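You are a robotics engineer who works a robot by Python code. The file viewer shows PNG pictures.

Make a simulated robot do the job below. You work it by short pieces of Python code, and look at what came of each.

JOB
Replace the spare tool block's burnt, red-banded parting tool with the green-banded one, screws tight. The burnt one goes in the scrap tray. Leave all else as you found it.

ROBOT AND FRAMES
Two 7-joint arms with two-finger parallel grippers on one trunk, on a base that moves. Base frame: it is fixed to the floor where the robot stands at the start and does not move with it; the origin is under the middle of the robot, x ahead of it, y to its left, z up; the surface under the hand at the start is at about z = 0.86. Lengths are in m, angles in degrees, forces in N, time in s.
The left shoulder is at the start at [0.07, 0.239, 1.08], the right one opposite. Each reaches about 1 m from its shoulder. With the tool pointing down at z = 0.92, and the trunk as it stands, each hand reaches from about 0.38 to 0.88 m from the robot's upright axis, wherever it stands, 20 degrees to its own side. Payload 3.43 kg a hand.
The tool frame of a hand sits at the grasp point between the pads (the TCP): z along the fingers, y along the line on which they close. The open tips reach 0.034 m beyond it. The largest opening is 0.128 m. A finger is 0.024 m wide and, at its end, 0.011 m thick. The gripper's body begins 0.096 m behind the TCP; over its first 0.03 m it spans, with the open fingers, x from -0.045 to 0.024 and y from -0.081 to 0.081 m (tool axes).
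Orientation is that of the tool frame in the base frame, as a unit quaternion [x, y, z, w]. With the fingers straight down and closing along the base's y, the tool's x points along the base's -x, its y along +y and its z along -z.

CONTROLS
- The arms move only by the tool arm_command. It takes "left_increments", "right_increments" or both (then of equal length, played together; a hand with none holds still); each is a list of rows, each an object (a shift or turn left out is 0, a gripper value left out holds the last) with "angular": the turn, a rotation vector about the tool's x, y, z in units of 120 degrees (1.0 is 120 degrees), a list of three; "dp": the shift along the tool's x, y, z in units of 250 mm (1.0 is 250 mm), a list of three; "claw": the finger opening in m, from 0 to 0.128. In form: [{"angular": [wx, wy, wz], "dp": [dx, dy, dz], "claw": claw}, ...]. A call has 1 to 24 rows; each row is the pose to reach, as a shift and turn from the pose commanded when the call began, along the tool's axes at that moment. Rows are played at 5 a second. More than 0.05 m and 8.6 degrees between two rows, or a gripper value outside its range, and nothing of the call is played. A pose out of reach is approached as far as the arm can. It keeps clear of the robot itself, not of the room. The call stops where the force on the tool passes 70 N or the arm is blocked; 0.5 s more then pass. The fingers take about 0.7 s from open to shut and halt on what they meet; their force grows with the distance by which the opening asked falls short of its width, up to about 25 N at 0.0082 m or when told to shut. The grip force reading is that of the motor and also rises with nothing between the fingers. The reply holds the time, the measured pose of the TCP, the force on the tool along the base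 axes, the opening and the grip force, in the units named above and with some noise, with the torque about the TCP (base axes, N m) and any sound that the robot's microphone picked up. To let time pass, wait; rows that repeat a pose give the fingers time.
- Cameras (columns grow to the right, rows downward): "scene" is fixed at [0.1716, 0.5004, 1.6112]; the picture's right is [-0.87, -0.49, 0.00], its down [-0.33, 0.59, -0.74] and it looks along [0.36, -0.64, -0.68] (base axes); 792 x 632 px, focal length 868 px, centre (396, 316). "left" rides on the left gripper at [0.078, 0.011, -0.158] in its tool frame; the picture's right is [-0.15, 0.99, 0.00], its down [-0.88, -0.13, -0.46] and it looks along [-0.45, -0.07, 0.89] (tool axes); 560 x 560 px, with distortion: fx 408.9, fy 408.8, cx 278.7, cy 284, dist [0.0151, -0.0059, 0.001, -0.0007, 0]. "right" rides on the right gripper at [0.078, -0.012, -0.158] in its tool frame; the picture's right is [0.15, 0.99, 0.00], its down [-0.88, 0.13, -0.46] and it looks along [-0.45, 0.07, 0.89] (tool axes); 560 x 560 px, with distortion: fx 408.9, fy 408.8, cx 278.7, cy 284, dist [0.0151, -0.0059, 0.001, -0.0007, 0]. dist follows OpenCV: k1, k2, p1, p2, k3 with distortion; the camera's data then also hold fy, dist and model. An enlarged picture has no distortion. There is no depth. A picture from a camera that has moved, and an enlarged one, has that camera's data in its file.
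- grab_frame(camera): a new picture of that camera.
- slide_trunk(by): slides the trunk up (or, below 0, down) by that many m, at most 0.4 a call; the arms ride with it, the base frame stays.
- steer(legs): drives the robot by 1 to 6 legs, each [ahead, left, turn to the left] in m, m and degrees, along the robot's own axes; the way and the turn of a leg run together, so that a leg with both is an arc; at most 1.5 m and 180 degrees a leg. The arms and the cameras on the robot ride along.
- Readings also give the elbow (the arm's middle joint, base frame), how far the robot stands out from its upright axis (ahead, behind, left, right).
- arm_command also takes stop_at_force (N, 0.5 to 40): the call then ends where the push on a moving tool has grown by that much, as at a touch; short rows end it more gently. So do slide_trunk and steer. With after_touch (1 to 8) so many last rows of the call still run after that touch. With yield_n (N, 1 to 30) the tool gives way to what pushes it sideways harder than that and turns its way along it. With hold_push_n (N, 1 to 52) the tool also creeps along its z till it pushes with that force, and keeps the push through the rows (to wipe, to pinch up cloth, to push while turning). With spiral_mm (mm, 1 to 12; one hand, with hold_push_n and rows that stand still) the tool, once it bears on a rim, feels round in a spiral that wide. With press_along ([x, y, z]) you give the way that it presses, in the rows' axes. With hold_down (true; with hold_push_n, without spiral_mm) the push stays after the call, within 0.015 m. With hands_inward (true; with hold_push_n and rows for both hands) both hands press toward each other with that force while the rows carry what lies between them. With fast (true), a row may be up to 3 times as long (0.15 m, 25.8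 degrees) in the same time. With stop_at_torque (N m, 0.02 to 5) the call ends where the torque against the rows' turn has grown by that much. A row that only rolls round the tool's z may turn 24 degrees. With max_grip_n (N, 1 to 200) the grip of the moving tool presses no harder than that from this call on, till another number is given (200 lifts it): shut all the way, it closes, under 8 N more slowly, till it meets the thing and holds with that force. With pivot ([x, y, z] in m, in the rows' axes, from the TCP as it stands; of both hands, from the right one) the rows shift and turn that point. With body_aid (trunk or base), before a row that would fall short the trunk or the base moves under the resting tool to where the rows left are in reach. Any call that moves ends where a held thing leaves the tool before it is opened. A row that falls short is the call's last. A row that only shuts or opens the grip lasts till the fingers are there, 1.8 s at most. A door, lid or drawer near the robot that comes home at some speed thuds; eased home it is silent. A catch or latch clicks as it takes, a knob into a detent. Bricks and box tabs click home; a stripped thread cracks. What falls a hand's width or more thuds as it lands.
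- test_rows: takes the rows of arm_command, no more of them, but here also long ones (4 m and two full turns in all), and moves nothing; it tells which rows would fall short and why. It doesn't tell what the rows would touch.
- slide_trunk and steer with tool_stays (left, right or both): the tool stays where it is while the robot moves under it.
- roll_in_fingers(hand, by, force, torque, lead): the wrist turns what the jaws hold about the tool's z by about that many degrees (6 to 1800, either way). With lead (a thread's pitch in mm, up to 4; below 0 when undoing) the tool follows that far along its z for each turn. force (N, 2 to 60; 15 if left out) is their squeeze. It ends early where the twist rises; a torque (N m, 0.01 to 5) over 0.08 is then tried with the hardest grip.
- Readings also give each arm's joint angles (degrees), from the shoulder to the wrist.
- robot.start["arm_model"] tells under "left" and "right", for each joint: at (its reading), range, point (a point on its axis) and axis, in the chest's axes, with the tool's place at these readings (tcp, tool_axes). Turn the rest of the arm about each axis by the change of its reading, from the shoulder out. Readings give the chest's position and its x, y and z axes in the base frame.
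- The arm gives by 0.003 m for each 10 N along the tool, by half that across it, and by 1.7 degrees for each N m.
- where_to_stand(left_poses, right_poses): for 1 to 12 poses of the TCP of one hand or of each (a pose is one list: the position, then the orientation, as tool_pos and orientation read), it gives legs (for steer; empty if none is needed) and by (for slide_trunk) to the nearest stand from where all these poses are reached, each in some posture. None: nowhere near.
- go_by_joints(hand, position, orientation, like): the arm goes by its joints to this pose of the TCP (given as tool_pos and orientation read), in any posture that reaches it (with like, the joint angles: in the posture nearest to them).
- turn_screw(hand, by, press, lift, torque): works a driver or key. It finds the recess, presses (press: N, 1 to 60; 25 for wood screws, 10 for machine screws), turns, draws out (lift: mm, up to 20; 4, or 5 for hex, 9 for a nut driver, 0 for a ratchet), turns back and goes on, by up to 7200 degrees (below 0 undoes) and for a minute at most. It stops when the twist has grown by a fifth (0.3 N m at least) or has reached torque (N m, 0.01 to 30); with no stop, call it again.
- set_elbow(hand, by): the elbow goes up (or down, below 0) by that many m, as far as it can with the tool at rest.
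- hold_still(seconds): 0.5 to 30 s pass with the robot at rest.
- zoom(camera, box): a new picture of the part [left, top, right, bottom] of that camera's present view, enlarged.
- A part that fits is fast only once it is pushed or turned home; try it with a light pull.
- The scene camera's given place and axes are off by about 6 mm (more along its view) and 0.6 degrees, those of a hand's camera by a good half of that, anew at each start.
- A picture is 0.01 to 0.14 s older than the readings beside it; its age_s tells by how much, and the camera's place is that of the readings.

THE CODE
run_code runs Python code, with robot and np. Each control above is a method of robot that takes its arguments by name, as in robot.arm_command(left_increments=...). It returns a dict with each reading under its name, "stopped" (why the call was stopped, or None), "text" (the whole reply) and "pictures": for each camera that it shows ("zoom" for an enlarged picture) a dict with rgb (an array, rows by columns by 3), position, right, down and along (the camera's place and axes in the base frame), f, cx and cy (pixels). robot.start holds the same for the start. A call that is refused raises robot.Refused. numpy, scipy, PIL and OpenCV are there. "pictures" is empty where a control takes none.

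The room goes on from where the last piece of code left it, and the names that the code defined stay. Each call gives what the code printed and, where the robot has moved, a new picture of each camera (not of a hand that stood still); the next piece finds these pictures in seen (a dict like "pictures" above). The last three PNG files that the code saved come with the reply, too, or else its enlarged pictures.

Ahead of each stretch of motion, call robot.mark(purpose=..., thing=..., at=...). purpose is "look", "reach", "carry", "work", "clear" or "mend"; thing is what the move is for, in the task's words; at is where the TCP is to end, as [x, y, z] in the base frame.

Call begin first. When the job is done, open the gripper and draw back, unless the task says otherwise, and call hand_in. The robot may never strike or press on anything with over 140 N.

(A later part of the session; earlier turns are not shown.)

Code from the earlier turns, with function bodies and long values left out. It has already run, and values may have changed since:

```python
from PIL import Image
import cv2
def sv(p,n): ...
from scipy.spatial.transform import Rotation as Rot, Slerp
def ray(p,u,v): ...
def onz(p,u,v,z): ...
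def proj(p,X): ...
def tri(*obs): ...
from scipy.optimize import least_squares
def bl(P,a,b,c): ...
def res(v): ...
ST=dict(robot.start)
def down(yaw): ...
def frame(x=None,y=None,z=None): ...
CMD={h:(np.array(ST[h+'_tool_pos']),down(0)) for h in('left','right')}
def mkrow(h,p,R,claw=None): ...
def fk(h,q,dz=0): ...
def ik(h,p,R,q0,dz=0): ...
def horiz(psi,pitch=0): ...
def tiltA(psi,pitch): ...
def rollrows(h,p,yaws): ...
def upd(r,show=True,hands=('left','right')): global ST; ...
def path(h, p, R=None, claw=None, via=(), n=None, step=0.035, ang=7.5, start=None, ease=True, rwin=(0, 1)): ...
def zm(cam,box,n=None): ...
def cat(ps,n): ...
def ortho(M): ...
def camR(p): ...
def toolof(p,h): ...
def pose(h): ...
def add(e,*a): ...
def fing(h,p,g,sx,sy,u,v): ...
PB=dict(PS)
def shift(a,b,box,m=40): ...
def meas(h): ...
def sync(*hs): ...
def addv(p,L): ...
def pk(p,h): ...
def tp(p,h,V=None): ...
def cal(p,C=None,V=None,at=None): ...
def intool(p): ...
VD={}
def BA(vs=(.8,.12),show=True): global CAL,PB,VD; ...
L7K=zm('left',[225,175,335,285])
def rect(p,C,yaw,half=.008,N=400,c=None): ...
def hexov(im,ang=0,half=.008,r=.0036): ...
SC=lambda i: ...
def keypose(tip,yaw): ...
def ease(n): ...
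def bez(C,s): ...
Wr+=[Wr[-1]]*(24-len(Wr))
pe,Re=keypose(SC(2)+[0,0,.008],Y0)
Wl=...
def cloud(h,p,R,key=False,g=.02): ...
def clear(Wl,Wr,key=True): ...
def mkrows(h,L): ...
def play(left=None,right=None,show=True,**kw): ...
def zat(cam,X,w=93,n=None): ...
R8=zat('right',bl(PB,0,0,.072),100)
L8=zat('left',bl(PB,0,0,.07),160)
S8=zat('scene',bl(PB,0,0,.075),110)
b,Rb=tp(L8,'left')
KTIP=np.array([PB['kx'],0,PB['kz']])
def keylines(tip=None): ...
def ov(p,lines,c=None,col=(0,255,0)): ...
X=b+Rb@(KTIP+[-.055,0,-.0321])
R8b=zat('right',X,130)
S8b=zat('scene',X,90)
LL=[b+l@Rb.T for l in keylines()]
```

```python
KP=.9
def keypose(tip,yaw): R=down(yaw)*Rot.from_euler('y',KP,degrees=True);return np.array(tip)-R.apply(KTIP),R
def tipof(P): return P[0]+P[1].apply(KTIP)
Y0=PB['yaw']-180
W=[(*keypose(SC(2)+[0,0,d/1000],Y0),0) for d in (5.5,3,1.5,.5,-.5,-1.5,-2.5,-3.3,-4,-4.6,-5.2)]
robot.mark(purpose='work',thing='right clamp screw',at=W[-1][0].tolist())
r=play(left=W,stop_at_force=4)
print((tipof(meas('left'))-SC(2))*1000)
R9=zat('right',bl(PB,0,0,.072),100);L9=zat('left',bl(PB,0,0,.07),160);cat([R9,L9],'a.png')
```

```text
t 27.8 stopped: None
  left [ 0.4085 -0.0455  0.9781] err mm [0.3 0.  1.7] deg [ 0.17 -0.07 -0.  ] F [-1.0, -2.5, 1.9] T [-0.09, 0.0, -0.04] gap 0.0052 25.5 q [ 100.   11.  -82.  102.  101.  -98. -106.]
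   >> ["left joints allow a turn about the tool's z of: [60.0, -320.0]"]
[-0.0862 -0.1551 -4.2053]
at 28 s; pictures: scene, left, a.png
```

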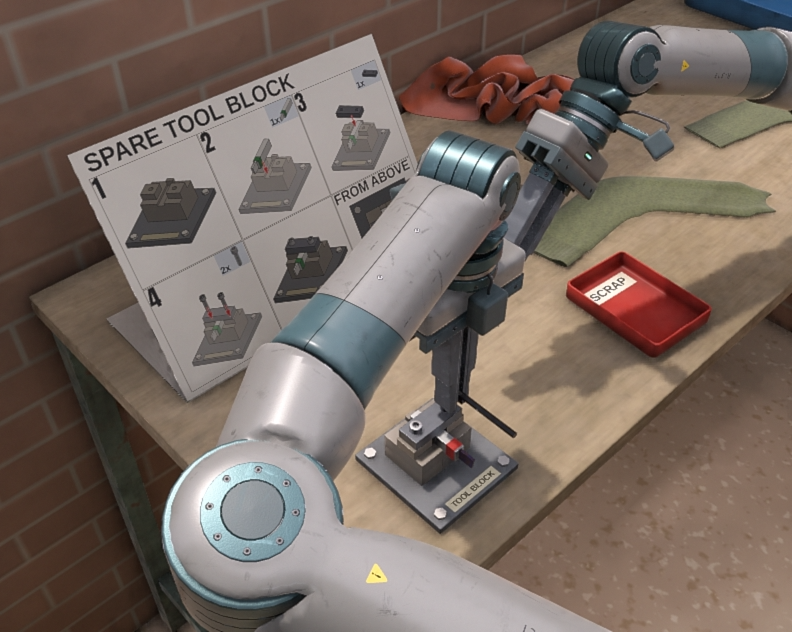

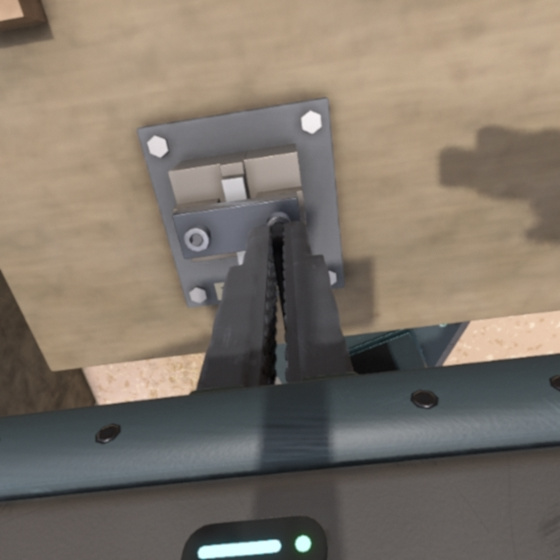

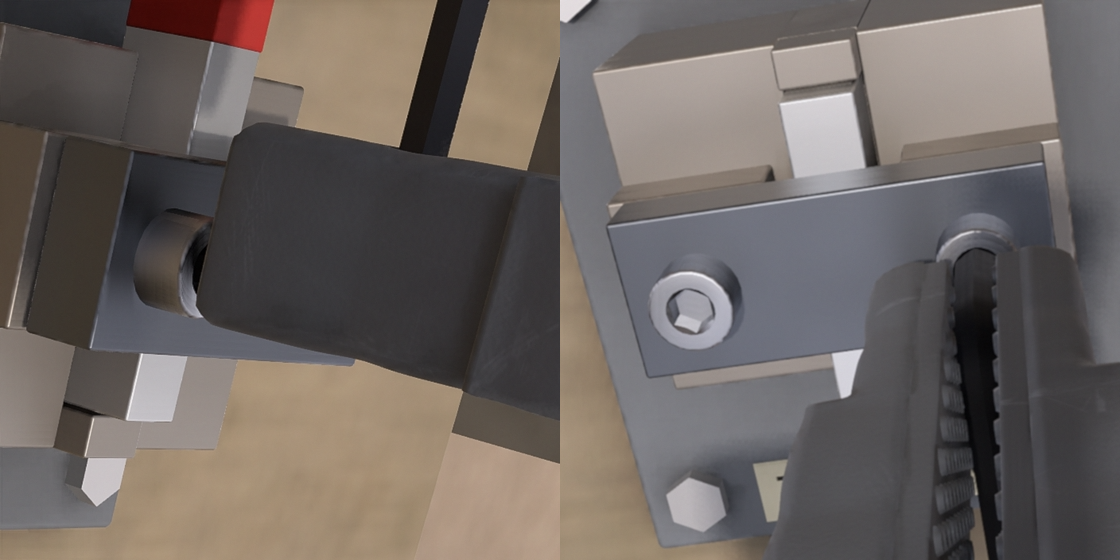

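```python
TIP=tipof(CMD['left'])+[-.0001,-.0003,0];YAW=Y0
def turn(by,step=4,dz=0,dxy=(0,0),**kw):
    global TIP,YAW
    n=int(np.ceil(abs(by)/step-1e-9));d=np.array([dxy[0],dxy[1],by/360*.00125+dz])
    r=play(left=[(*keypose(TIP+d*s,YAW+by*s),0) for s in np.arange(1,n+1)/n],**kw)
    if r['stopped']:
        e=np.degrees((meas('left')[1]*keypose(TIP,YAW)[1].inv()).as_rotvec()[2]);e=(e-by/2+180)%360-180+by/2
        TIP=TIP+d*e/by;YAW+=e;CMD['left']=keypose(TIP,YAW)
    else: TIP=TIP+d;YAW+=by
    print('   turned to',round(YAW-Y0,1));return r
for i in range(3):
    turn(5,2.5)
    if abs(ST['left_wrist_torque'][2])>.55: break
S9=zat('scene',bl(PB,-.03,-.02,.09),150);L9=zat('left',bl(PB,0,0,.07),160);cat([L9,S9],'a.png')
```

```text
t 28.6 stopped: None
  left [ 0.4074 -0.046   0.9778] err mm [-0.5  0.5  1.4] deg [ 0.16 -0.07 -0.35] F [0.8, -1.2, 3.3] T [-0.04, 0.0, -0.06] gap 0.0052 25.2 q [ 101.   11.  -82.  101.  101.  -98. -101.]
   >> ["left joints allow a turn about the tool's z of: [70.0, -310.0]"]
   turned to 5.0
t 29.4 stopped: None
  left [ 0.4079 -0.0458  0.9781] err mm [0.1 1.3 1.7] deg [ 0.1   0.13 -0.35] F [0.9, -1.8, 2.5] T [-0.11, 0.04, -0.08] gap 0.0052 24.9 q [101.  11. -82. 101. 101. -98. -96.]
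   >> ["left joints allow a turn about the tool's z of: [70.0, -310.0]"]
   turned to 10.0
t 30.2 stopped: None
  left [ 0.4079 -0.0463  0.9767] err mm [0.1 1.4 0.3] deg [ 0.12 -0.06 -0.23] F [2.4, -0.4, 2.5] T [-0.08, 0.0, -0.08] gap 0.0052 25.4 q [101.  11. -82. 101. 102. -98. -91.]
   >> ["left joints allow a turn about the tool's z of: [80.0, -300.0]"]
   turned to 15.0
at 30 s; pictures: scene, left, a.png
```

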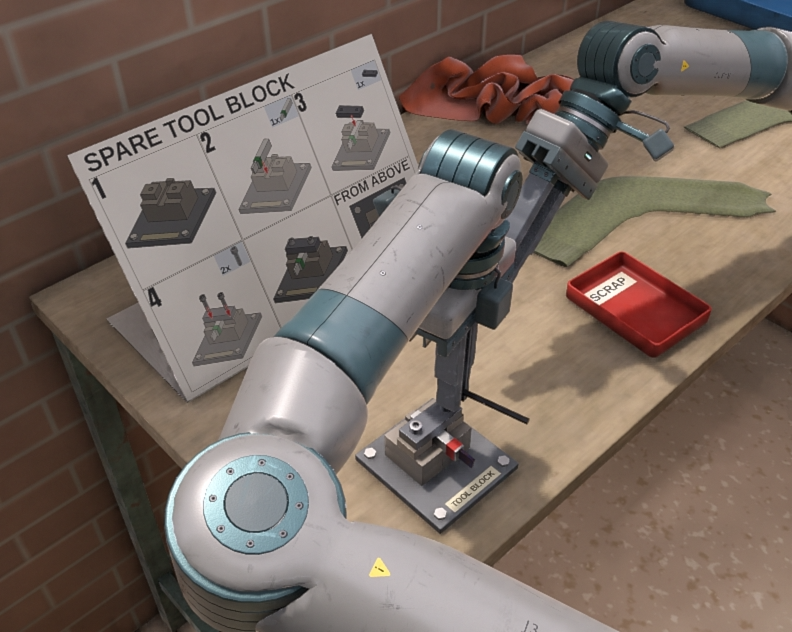

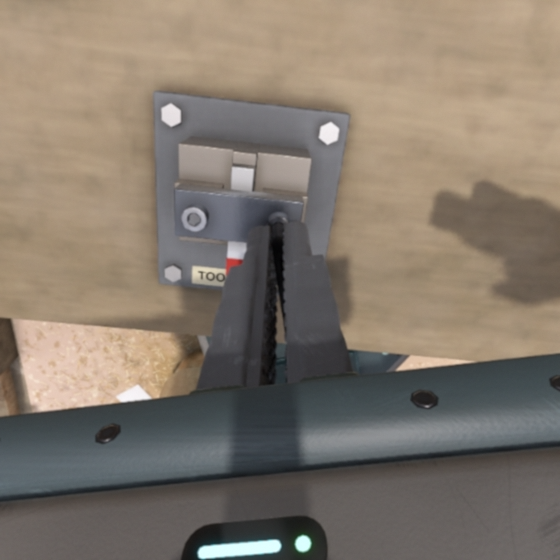

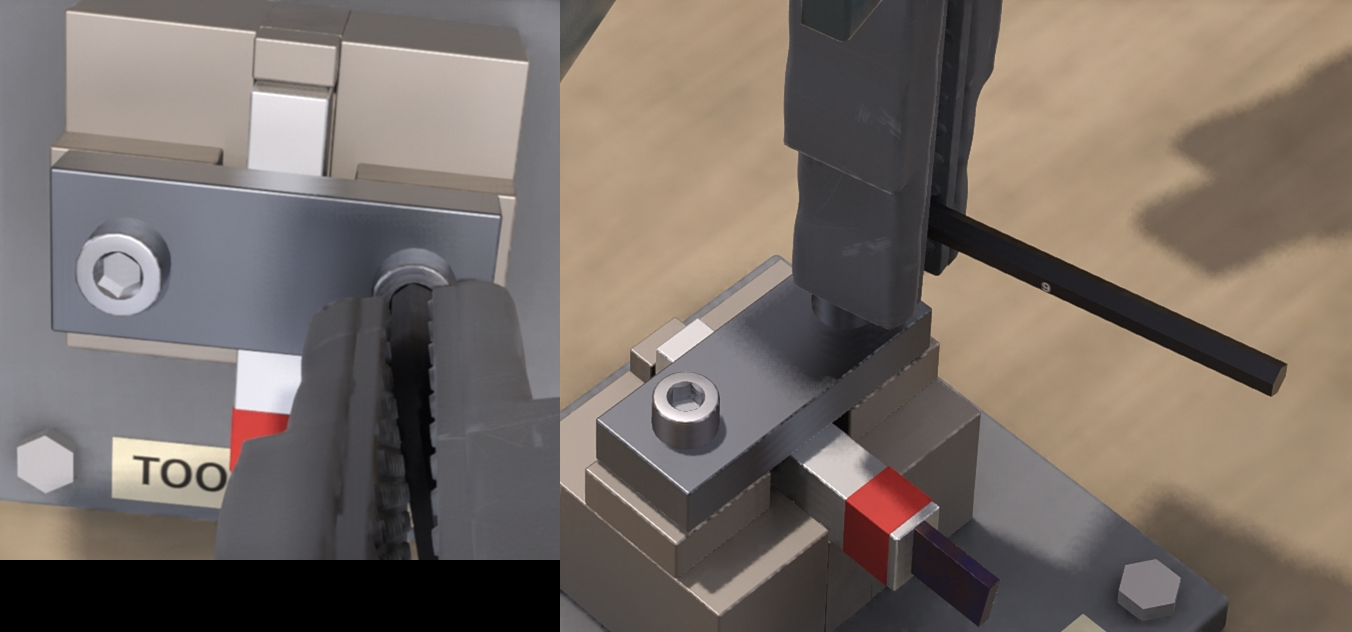

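```python
r=turn(30,5,stop_at_torque=.35)
if not r['stopped'] and abs(ST['left_wrist_torque'][2])<.3:
    r=turn(75,10,stop_at_torque=.35)
R9=zat('right',bl(PB,0,0,.072),100);S9=zat('scene',bl(PB,-.01,-.02,.08),130);L9=zat('left',bl(PB,0,-.01,.07),160);cat([R9,L9,S9],'a.png')
```

```text
t 31.8 stopped: None
  left [ 0.4073 -0.0508  0.9782] err mm [-1.2  0.7  1.7] deg [ 0.55  0.04 -0.06] F [-0.2, -0.5, 2.8] T [-0.02, 0.0, 0.0] gap 0.0052 25.2 q [103.  10. -85. 100. 103. -96. -62.]
   >> ["left joints allow a turn about the tool's z of: [110.0, -270.0]"]
   turned to 45.0
t 34.0 stopped: None
  left [ 0.4174 -0.0537  0.9786] err mm [0.7 1.5 1.7] deg [ 0.34 -0.12  0.04] F [0.2, -0.3, 2.1] T [-0.01, -0.02, -0.02] gap 0.0052 25.1 q [108.  10. -91.  98. 107. -90.  10.]
   >> ["left joints allow a turn about the tool's z of: [180.0, -200.0]"]
   turned to 120.0
at 34 s; pictures: scene, left, a.png
```

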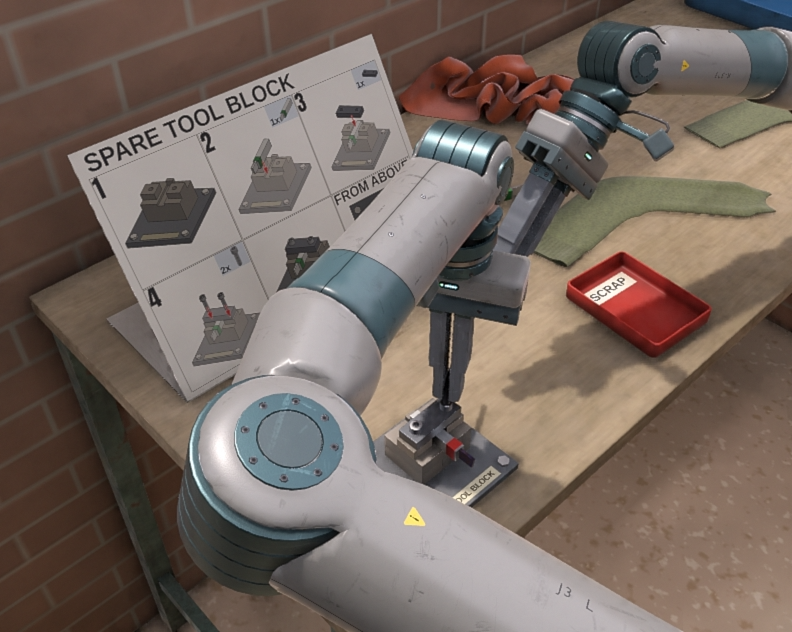

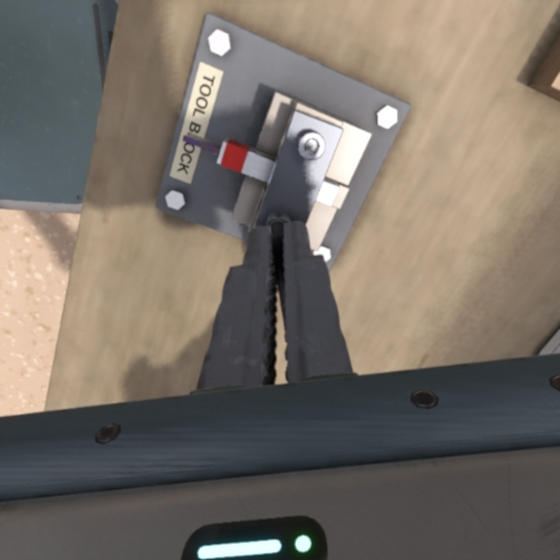

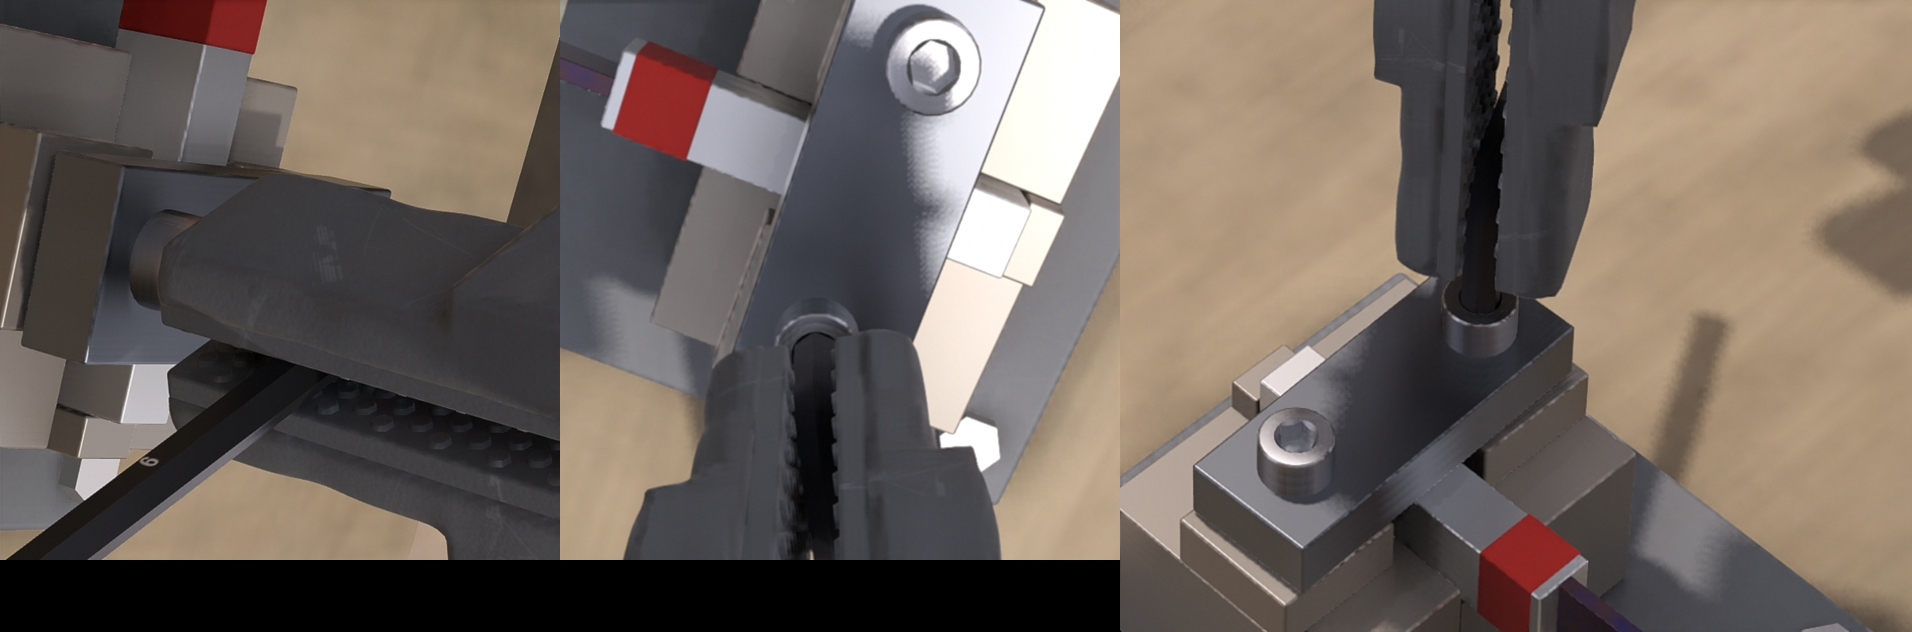

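```python
c=cal(R9);zc=PB['z']+PB['c1']
def tob(X):
    t=np.radians(PB['yaw']);d=np.array(X)-[PB['x'],PB['y'],PB['z']];return (np.array([d[0]*np.cos(t)+d[1]*np.sin(t),-d[0]*np.sin(t)+d[1]*np.cos(t),d[2]])*1000).round(2)
print([tob(onz(cal(S9),u,v,zc)) for u,v in [(74,466),(183,548),(454,327)]])
r=turn(160,13.4,stop_at_torque=.35)
S9=zat('scene',bl(PB,-.01,-.02,.08),130);L9=zat('left',bl(PB,0,-.01,.07),160);R9=zat('right',bl(PB,0,0,.072),100);cat([R9,L9,S9],'a.png')
```

```text
[array([11.91, 34.24, 66.75]), array([-13.23,  33.21,  66.75]), array([-10.68, -34.49,  66.75])]
t 36.9 stopped: None
  left [ 0.4159 -0.0409  0.9779] err mm [-0.2 -0.2  0.5] deg [ 0.3   0.   -0.03] F [0.0, -0.7, 0.5] T [-0.03, -0.01, 0.01] gap 0.0052 24.9 q [ 124.    9. -112.  100.  122.  -71.  161.]
   >> ["left joints allow a turn about the tool's z of: [340.0, -40.0]"]
   turned to 280.0
at 37 s; pictures: scene, left, a.png
```

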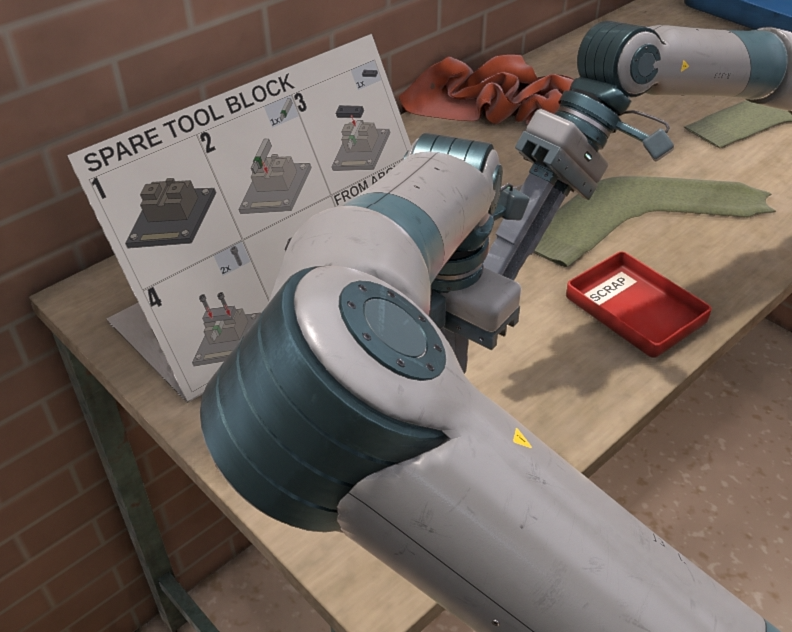

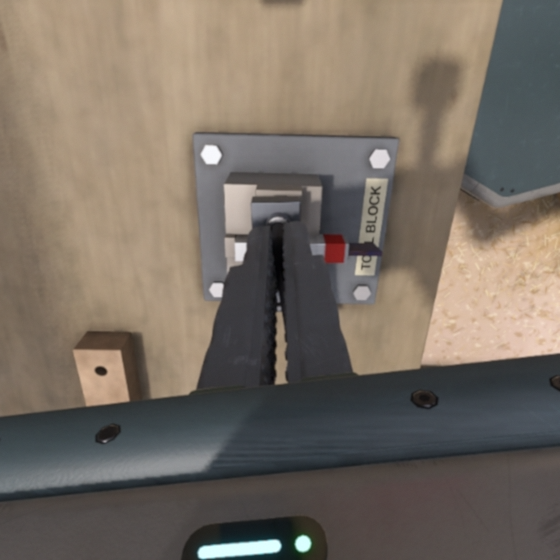

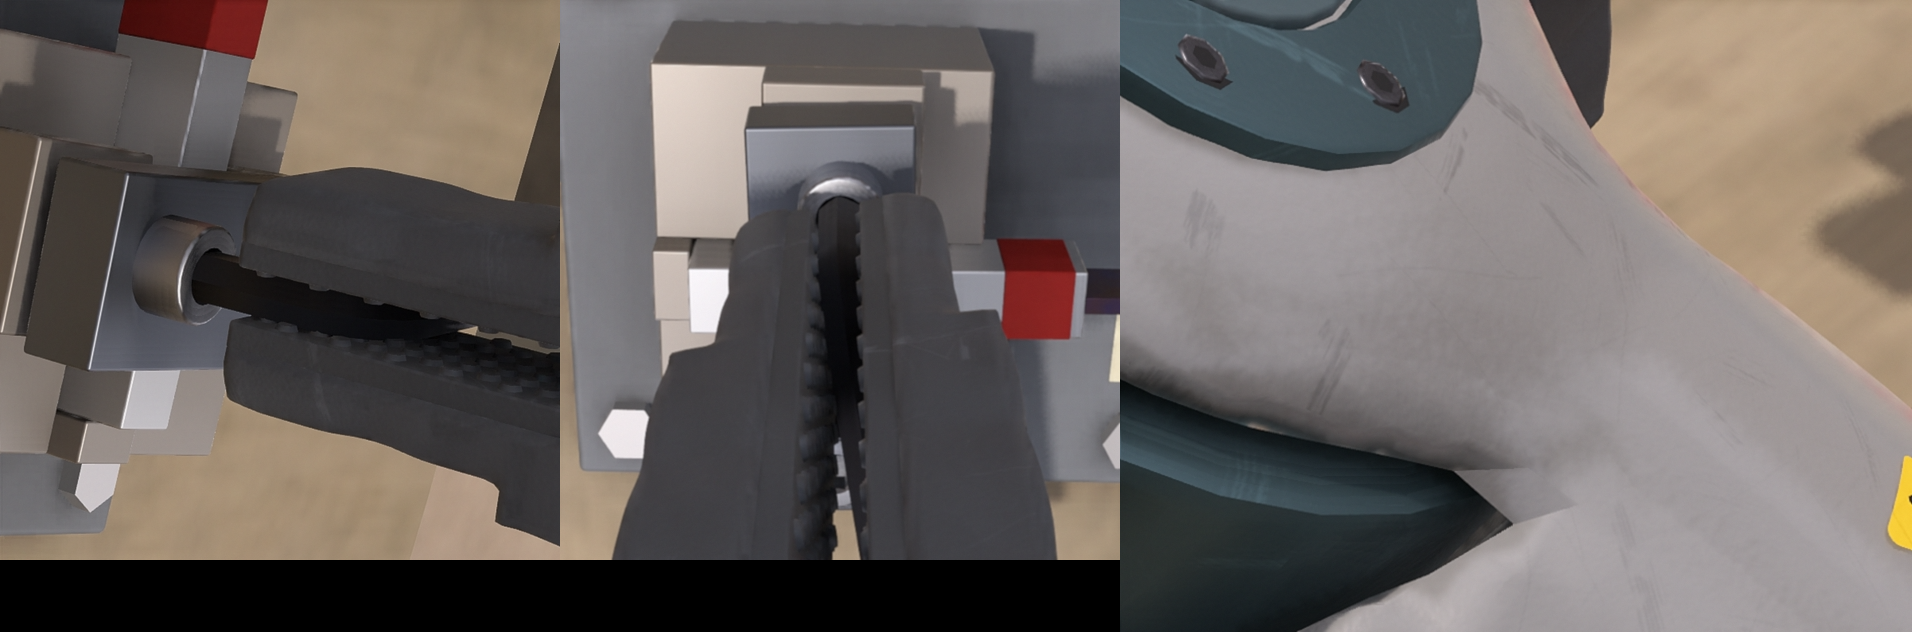

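```python
END2=(TIP.copy(),YAW)
def hop(tip2,yaw2,n=18,up=.010):
    global TIP,YAW
    t1=TIP+[0,0,up];W=[(*keypose(TIP+[0,0,up*s],YAW),0) for s in (.3,.7,1)]
    W+=[(*keypose(bez([t1,t1+[0,0,.012],tip2+[0,0,.008],tip2],s),YAW+(yaw2-YAW)*s),0) for s in ease(n)]
    try: r=play(left=W)
    except robot.Refused as e: print(e);r=play(left=W,fast=True)
    TIP,YAW=np.array(tip2),yaw2;return r
OFF=np.array([0,-.0003,0])
robot.mark(purpose='reach',thing='left clamp screw',at=keypose(SC(1)+OFF+[0,0,.005],Y0)[0].tolist())
r=hop(SC(1)+OFF+[0,0,.005],Y0)
R10=zat('right',bl(PB,0,0,.072),100);L10=zat('left',bl(PB,0,0,.07),160);S10=zat('scene',bl(PB,0,0,.075),110);cat([R10,L10,S10],'a.png')
Image.fromarray(np.hstack([hexov(rect(p,SC(2)+[0,0,.001],PB['yaw']),280) for p in (R10,L10,S10)])).save('b.png')
```

```text
row 11 steps farther than a row can; nothing moved
t 41.7 stopped: None
  left [ 0.4207 -0.0023  0.9869] err mm [-0.8  1.9  0.3] deg [ 0.18 -0.29  0.15] F [0.5, -0.5, -0.8] T [0.02, 0.0, 0.01] gap 0.0052 24.9 q [ 100.   16.  -79.  103.  101. -101. -109.]
   >> ["left joints allow a turn about the tool's z of: [60.0, -320.0]"]
at 42 s; pictures: scene, left, a.png, b.png
```

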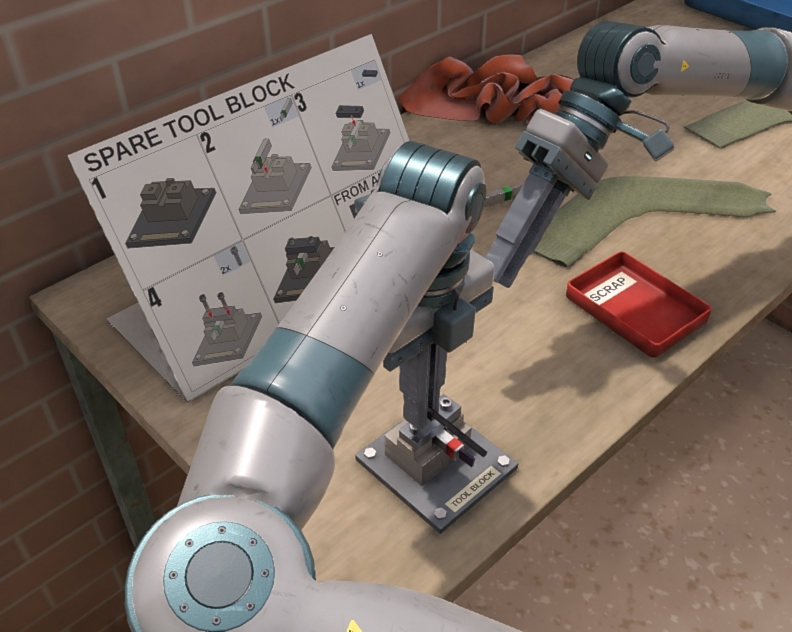

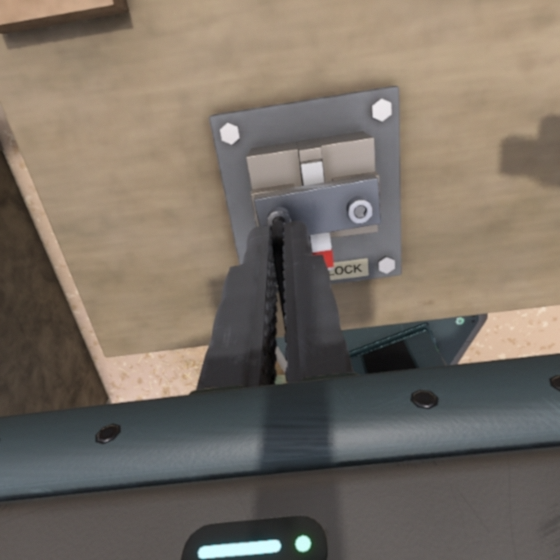

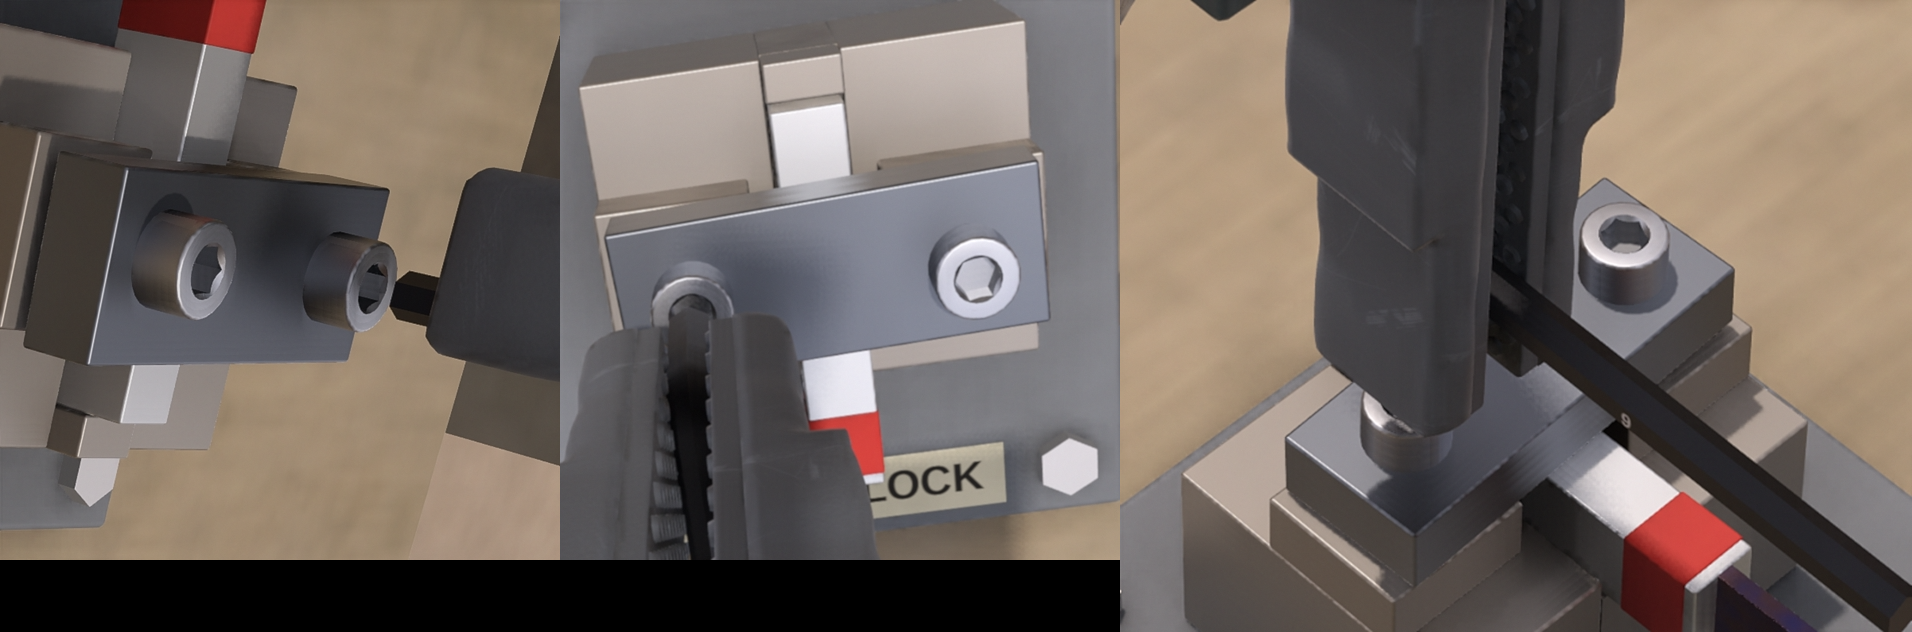

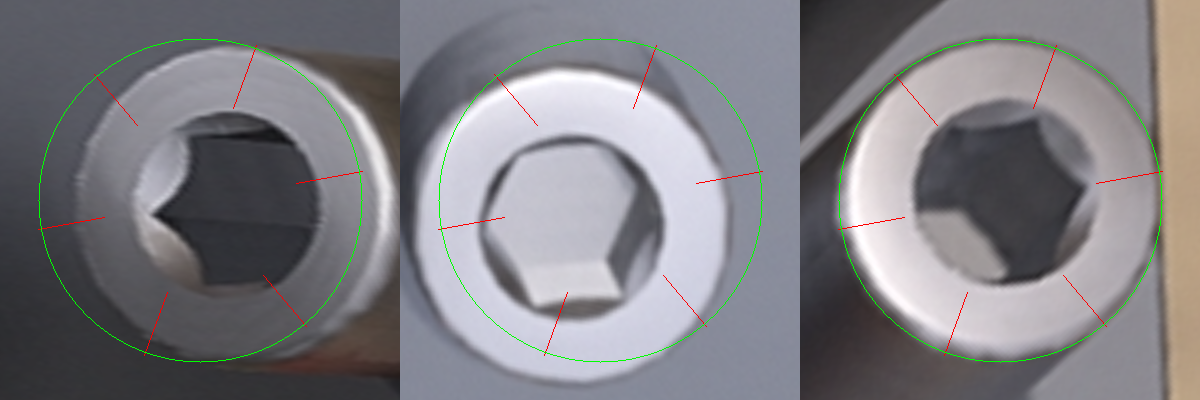

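```python
def loc(obs,vs=(1.,.12),free={}):
    # obs: (picture,u,v,expression); solves the poses of the hands that take part
    views=sorted({pk(p,p['cam']) for p,_,_,_ in obs if p['cam']!='scene'}|{pk(p,e.split("'")[1]) for p,_,_,e in obs if e[0]=='T'});nv=len(views)*6;fk_=list(free)
    def f(v):
        V=dict(zip(views,v[:nv].reshape(-1,6)));out=[];P={**PB,**{k:x/1000 for k,x in zip(fk_,v[nv:])}}
        for p,u,w,e in obs:
            def T(h,*x): a,R=tp(p,h,V);return a+R@x
            X=eval(e,{'A':np.array,'B':lambda a,b,c:bl(PB,a,b,c),'T':T},P);q=cal(p,None,V);Y=X-q['position'];Z=Y@q['along']
            out+=[(Y@q['right']-(u-q['cx'])/q['f']*Z)*1000/.15,(Y@q['down']-(w-q['cy'])/q['f']*Z)*1000/.15]
        return np.r_[out,(v[:nv].reshape(-1,6)/np.repeat(vs,3)).ravel(),[(x-free[k][0])/free[k][1] for k,x in zip(fk_,v[nv:])]]
    r=least_squares(f,np.r_[np.zeros(nv),[free[k][0] for k in fk_]]);VD.update(dict(zip(views,r.x[:nv].reshape(-1,6))))
    print('loc',[(k[0],VD[k].round(2)) for k in views],dict(zip(fk_,r.x[nv:].round(2))),'res',(r.fun[:2*len(obs)]*.15).round(2));return dict(zip(fk_,r.x[nv:]/1000))
def setcmd(p,h):
    a,R=tp(p,h);print('  true - commanded',((a-CMD[h][0])*1000).round(2),np.degrees((Rot.from_matrix(R)*CMD[h][1].inv()).as_rotvec()).round(2));CMD[h]=(a,Rot.from_matrix(R))
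KV=["T('left',kx-.00346,0,kz)","T('left',kx-.00173,.003,kz)","T('left',kx+.00173,.003,kz)","T('left',kx+.00346,0,kz)"]
loc([(L10,20,88,'B(bb,bw,bz)'),(L10,464,22,'B(bb,-bw,bz)'),(L10,510,466,'B(qf,-qw,qz)'),(L10,417,278,'B(0,-sy,hz+up)'),(L10,132,316,'B(0,sy,hz)'),
 (R10,371,285,'B(0,sy,hz)'),(R10,208,269,'B(0,-sy,hz+up)'),(R10,297,87,'B(bf,bw,bz)'),(R10,209,449,'B(bb,bw,bz)'),(R10,409,270,KV[0]),(R10,393,280,KV[1]),(R10,389,305,KV[2]),(R10,397,320,KV[3])],free={'up':(1,.5)})
setcmd(L10,'left');print((tipof(CMD['left'])-SC(1))*1000)
```

```text
loc [('left', array([ 0.65, -1.57,  0.06,  0.14, -0.1 ,  0.06])), ('right', array([ 0.86,  0.74,  0.22, -0.05,  0.11, -0.01]))] {'up': np.float64(1.18)} res [-0.01  0.14 -0.17 -0.09 -0.11  0.12  0.12  0.08  0.19 -0.03  0.04  0.26 -0.12  0.16 -0.01  0.05  0.01 -0.25 -0.04 -0.06  0.27  0.09 -0.05  0.02 -0.09 -0.26]
  true - commanded [-0.15  0.31  0.31] [ 0.34 -0.24  0.1 ]
[0.0497 0.2944 5.3316]
at 42 s; pictures: none, as the robot has not moved
```

```python
W=[(*keypose(SC(1)+OFF*.5+[0,0,d/1000],Y0),0) for d in (3,1.5,.3,-1,-2.3,-3.4,-4.3,-5.1)]
robot.mark(purpose='work',thing='left clamp screw',at=W[-1][0].tolist())
r=play(left=W,stop_at_force=4);TIP=tipof(CMD['left']);YAW=Y0
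print((tipof(meas('left'))-SC(1))*1000)
if not r['stopped']:
    r=turn(40,5,stop_at_torque=.15)
R9=zat('right',bl(PB,0,0,.072),100);S9=zat('scene',bl(PB,-.01,0,.08),130);L9=zat('left',bl(PB,0,0,.07),160);cat([R9,L9,S9],'a.png')
```

```text
t 43.5 stopped: None
  left [ 0.4214 -0.0034  0.9775] err mm [-0.1  0.6  1. ] deg [ 0.13  0.26 -0.45] F [-1.2, 0.8, 0.1] T [0.05, 0.02, 0.02] gap 0.0052 25.1 q [  99.   16.  -80.  103.  100. -100. -110.]
   >> ["left joints allow a turn about the tool's z of: [60.0, -320.0]"]
[-0.2713  0.2484 -4.2941]
t 45.7 stopped: None
  left [ 0.4209 -0.0083  0.978 ] err mm [-0.8  0.8  1.3] deg [ 0.19  0.12 -0.23] F [1.3, 1.5, 3.5] T [0.07, -0.06, 0.0] gap 0.0052 25.0 q [102.  16. -84. 102. 102. -97. -70.]
   >> ["left joints allow a turn about the tool's z of: [100.0, -280.0]"]
   turned to 40.0
at 46 s; pictures: scene, left, a.png
```

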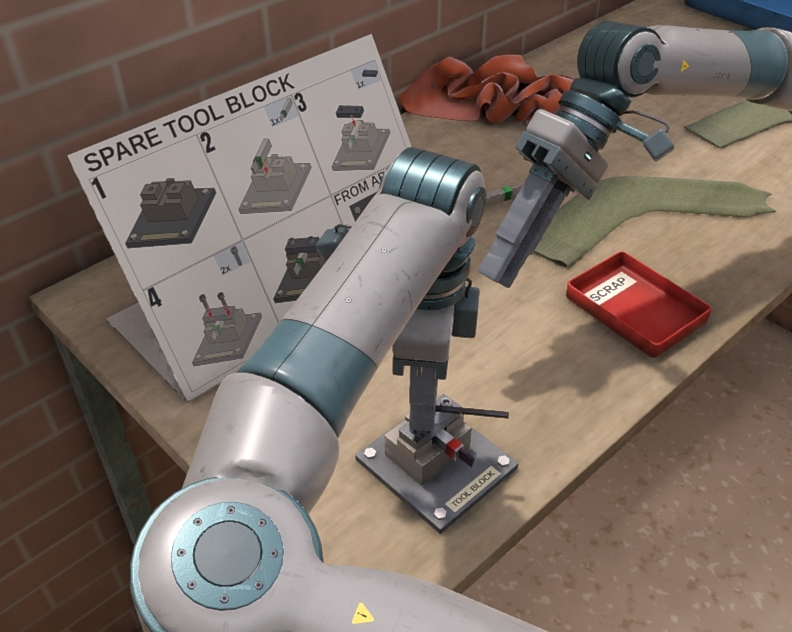

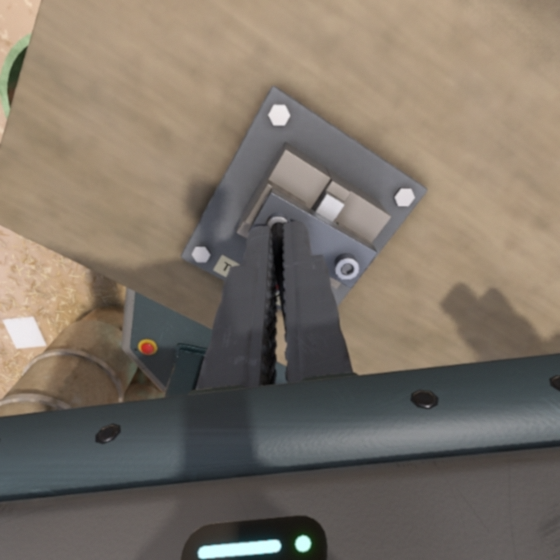

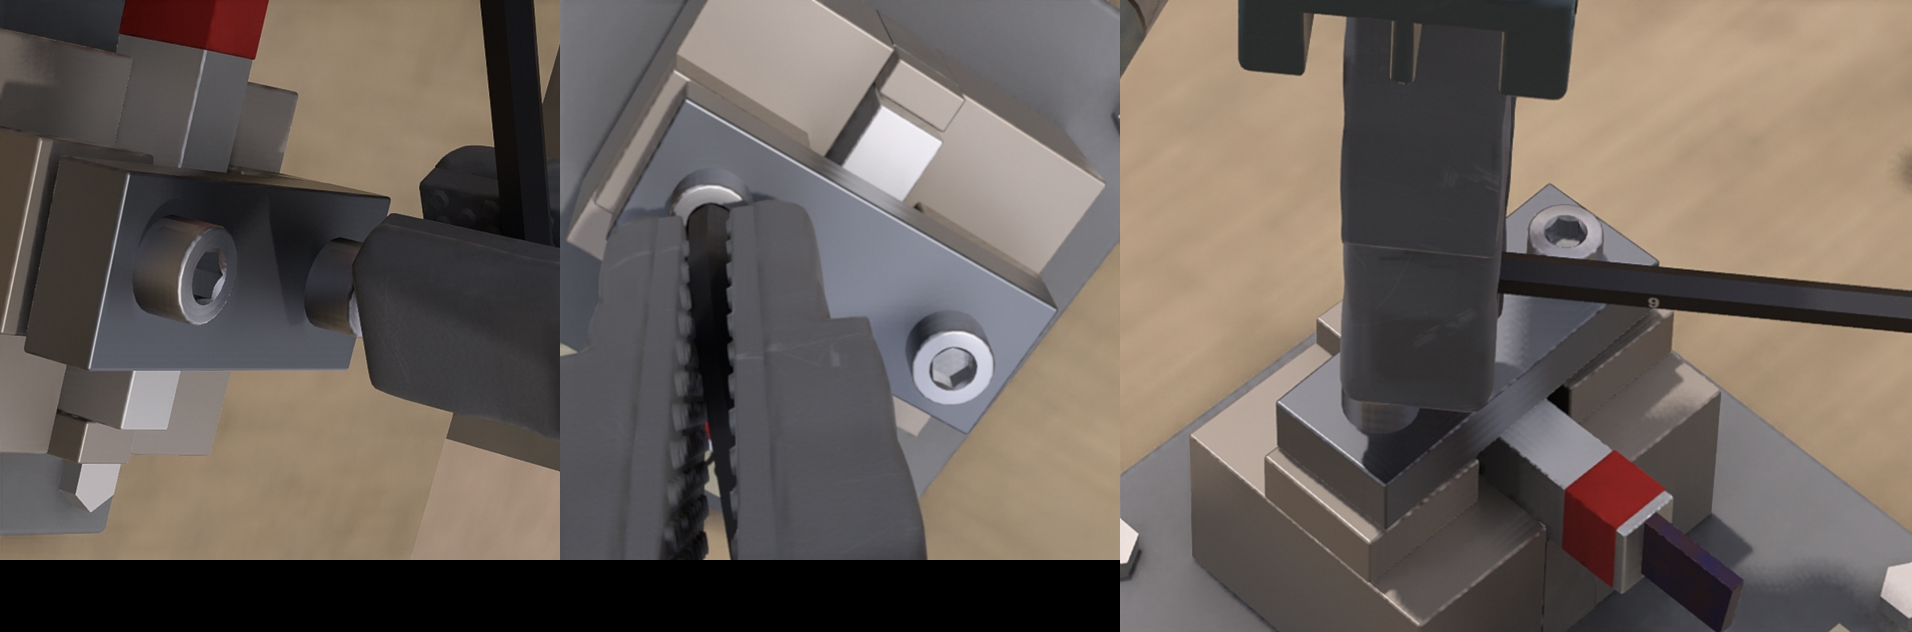

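```python
r=turn(240,15,stop_at_torque=.35)
if not r['stopped']:
    END1=(TIP.copy(),YAW)
    PARK=np.array([.49,.17,1.0])
    Wl=[(*keypose(TIP+[0,0,.011*s],YAW),0) for s in (.3,.65,1)]
    Wl+=path('left',keypose(PARK,YAW)[0],claw=0,start=Wl[-1][:2],via=[Wl[-1][0]+[0,0,.05]],n=10)
    RT=down(PB['yaw']);GB=bl(PB,-.033,0,.0465+.034)
    Wr=[(*CMD['right'],.03)]*6+path('right',GB+[0,0,.03],RT,claw=.03,via=[GB+[0,-.03,.09]],n=12)
    Wl+=[Wl[-1]]*(len(Wr)-len(Wl));cl=clear(Wl,Wr);print(cl)
    t=robot.test_rows(left_increments=mkrows('left',Wl),right_increments=mkrows('right',Wr))['text'];print(t)
    if min(cl)>30 and t.startswith('every'):
        robot.mark(purpose='reach',thing='burnt red-banded parting tool',at=GB.tolist())
        r=play(left=Wl,right=Wr)
        R11=zat('right',bl(PB,-.02,0,.05),230);S11=zat('scene',bl(PB,-.01,0,.06),130);cat([R11,S11],'a.png')
```

```text
Traceback (most recent call last):
  File "code33", line 2, in <module>
    r=turn(240,15,stop_at_torque=.35)
  File "code27", line 6, in turn
    r=play(left=[(*keypose(TIP+d*s,YAW+by*s),0) for s in np.arange(1,n+1)/n],**kw)
  File "code23", line 4, in play
    r=robot.arm_command(**a,**kw)
Refused: row 9 steps farther than a row can; nothing moved
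at 46 s; pictures: scene
```

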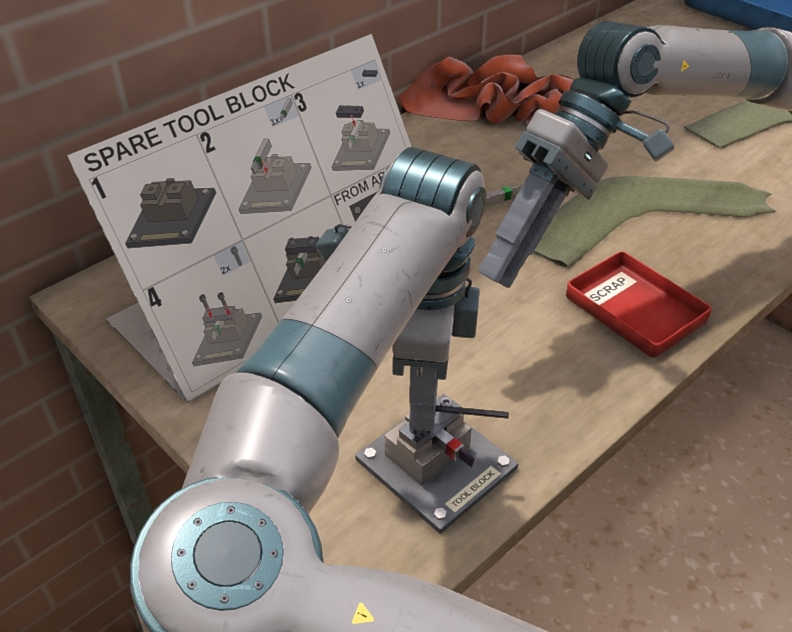

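```python
r=turn(240,13.4,stop_at_torque=.35,fast=True)
if not r['stopped']:
    END1=(TIP.copy(),YAW)
    PARK=np.array([.49,.17,1.0])
    Wl=[(*keypose(TIP+[0,0,.011*s],YAW),0) for s in (.3,.65,1)]
    Wl+=path('left',keypose(PARK,YAW)[0],claw=0,start=Wl[-1][:2],via=[Wl[-1][0]+[0,0,.05]],n=10)
    RT=down(PB['yaw']);GB=bl(PB,-.033,0,.0465+.034)
    Wr=[(*CMD['right'],.03)]*6+path('right',GB+[0,0,.03],RT,claw=.03,via=[GB+[0,-.03,.09]],n=12)
    Wl+=[Wl[-1]]*(len(Wr)-len(Wl));cl=clear(Wl,Wr);print(cl)
    t=robot.test_rows(left_increments=mkrows('left',Wl),right_increments=mkrows('right',Wr))['text'];print(t)
    if min(cl)>30 and t.startswith('every'):
        robot.mark(purpose='reach',thing='burnt red-banded parting tool',at=GB.tolist())
        r=play(left=Wl,right=Wr)
        R11=zat('right',bl(PB,-.02,0,.05),230);S11=zat('scene',bl(PB,-.01,0,.06),130);cat([R11,S11],'a.png')
```

```text
t 49.9 stopped: None
  left [0.4304 0.0019 0.9775] err mm [ 0.9  0.8 -0. ] deg [-0.02  0.28 -0.07] F [-0.1, 3.1, 4.3] T [0.07, -0.02, 0.01] gap 0.0052 24.7 q [ 120.   15. -108.  102.  118.  -75.  160.]
   >> ["left joints allow a turn about the tool's z of: [340.0, -40.0]"]
   turned to 280.0
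[101, 101, 101, 101, 105, 112, 105, 104, 106, 108, 110, 109, 106, 84, 70, 66, 66, 53]
every row is in reach
t 55.0 stopped: None
  left [0.4915 0.177  1.0483] err mm [ 0.5 -0.3  1.5] deg [-0.18  0.29 -0.28] F [0.1, -0.4, -0.1] T [-0.03, 0.0, 0.02] gap 0.0052 25.1 q [ 124.   33. -109.   95.  119.  -88.  138.]
  right [ 0.3884 -0.0164  0.9718] err mm [-2.   0.5  1.1] deg [-0.33 -0.04  0.36] F [-0.4, -0.3, -0.6] T [0.0, 0.01, -0.01] gap 0.0296 0.1 q [108.  20. -91. 110. -73.  90. -72.]
   >> ["left joints allow a turn about the tool's z of: [320.0, -50.0]", "right joints allow a turn about the tool's z of: [290.0, -100.0]"]
at 55 s; pictures: scene, right, left, a.png
```

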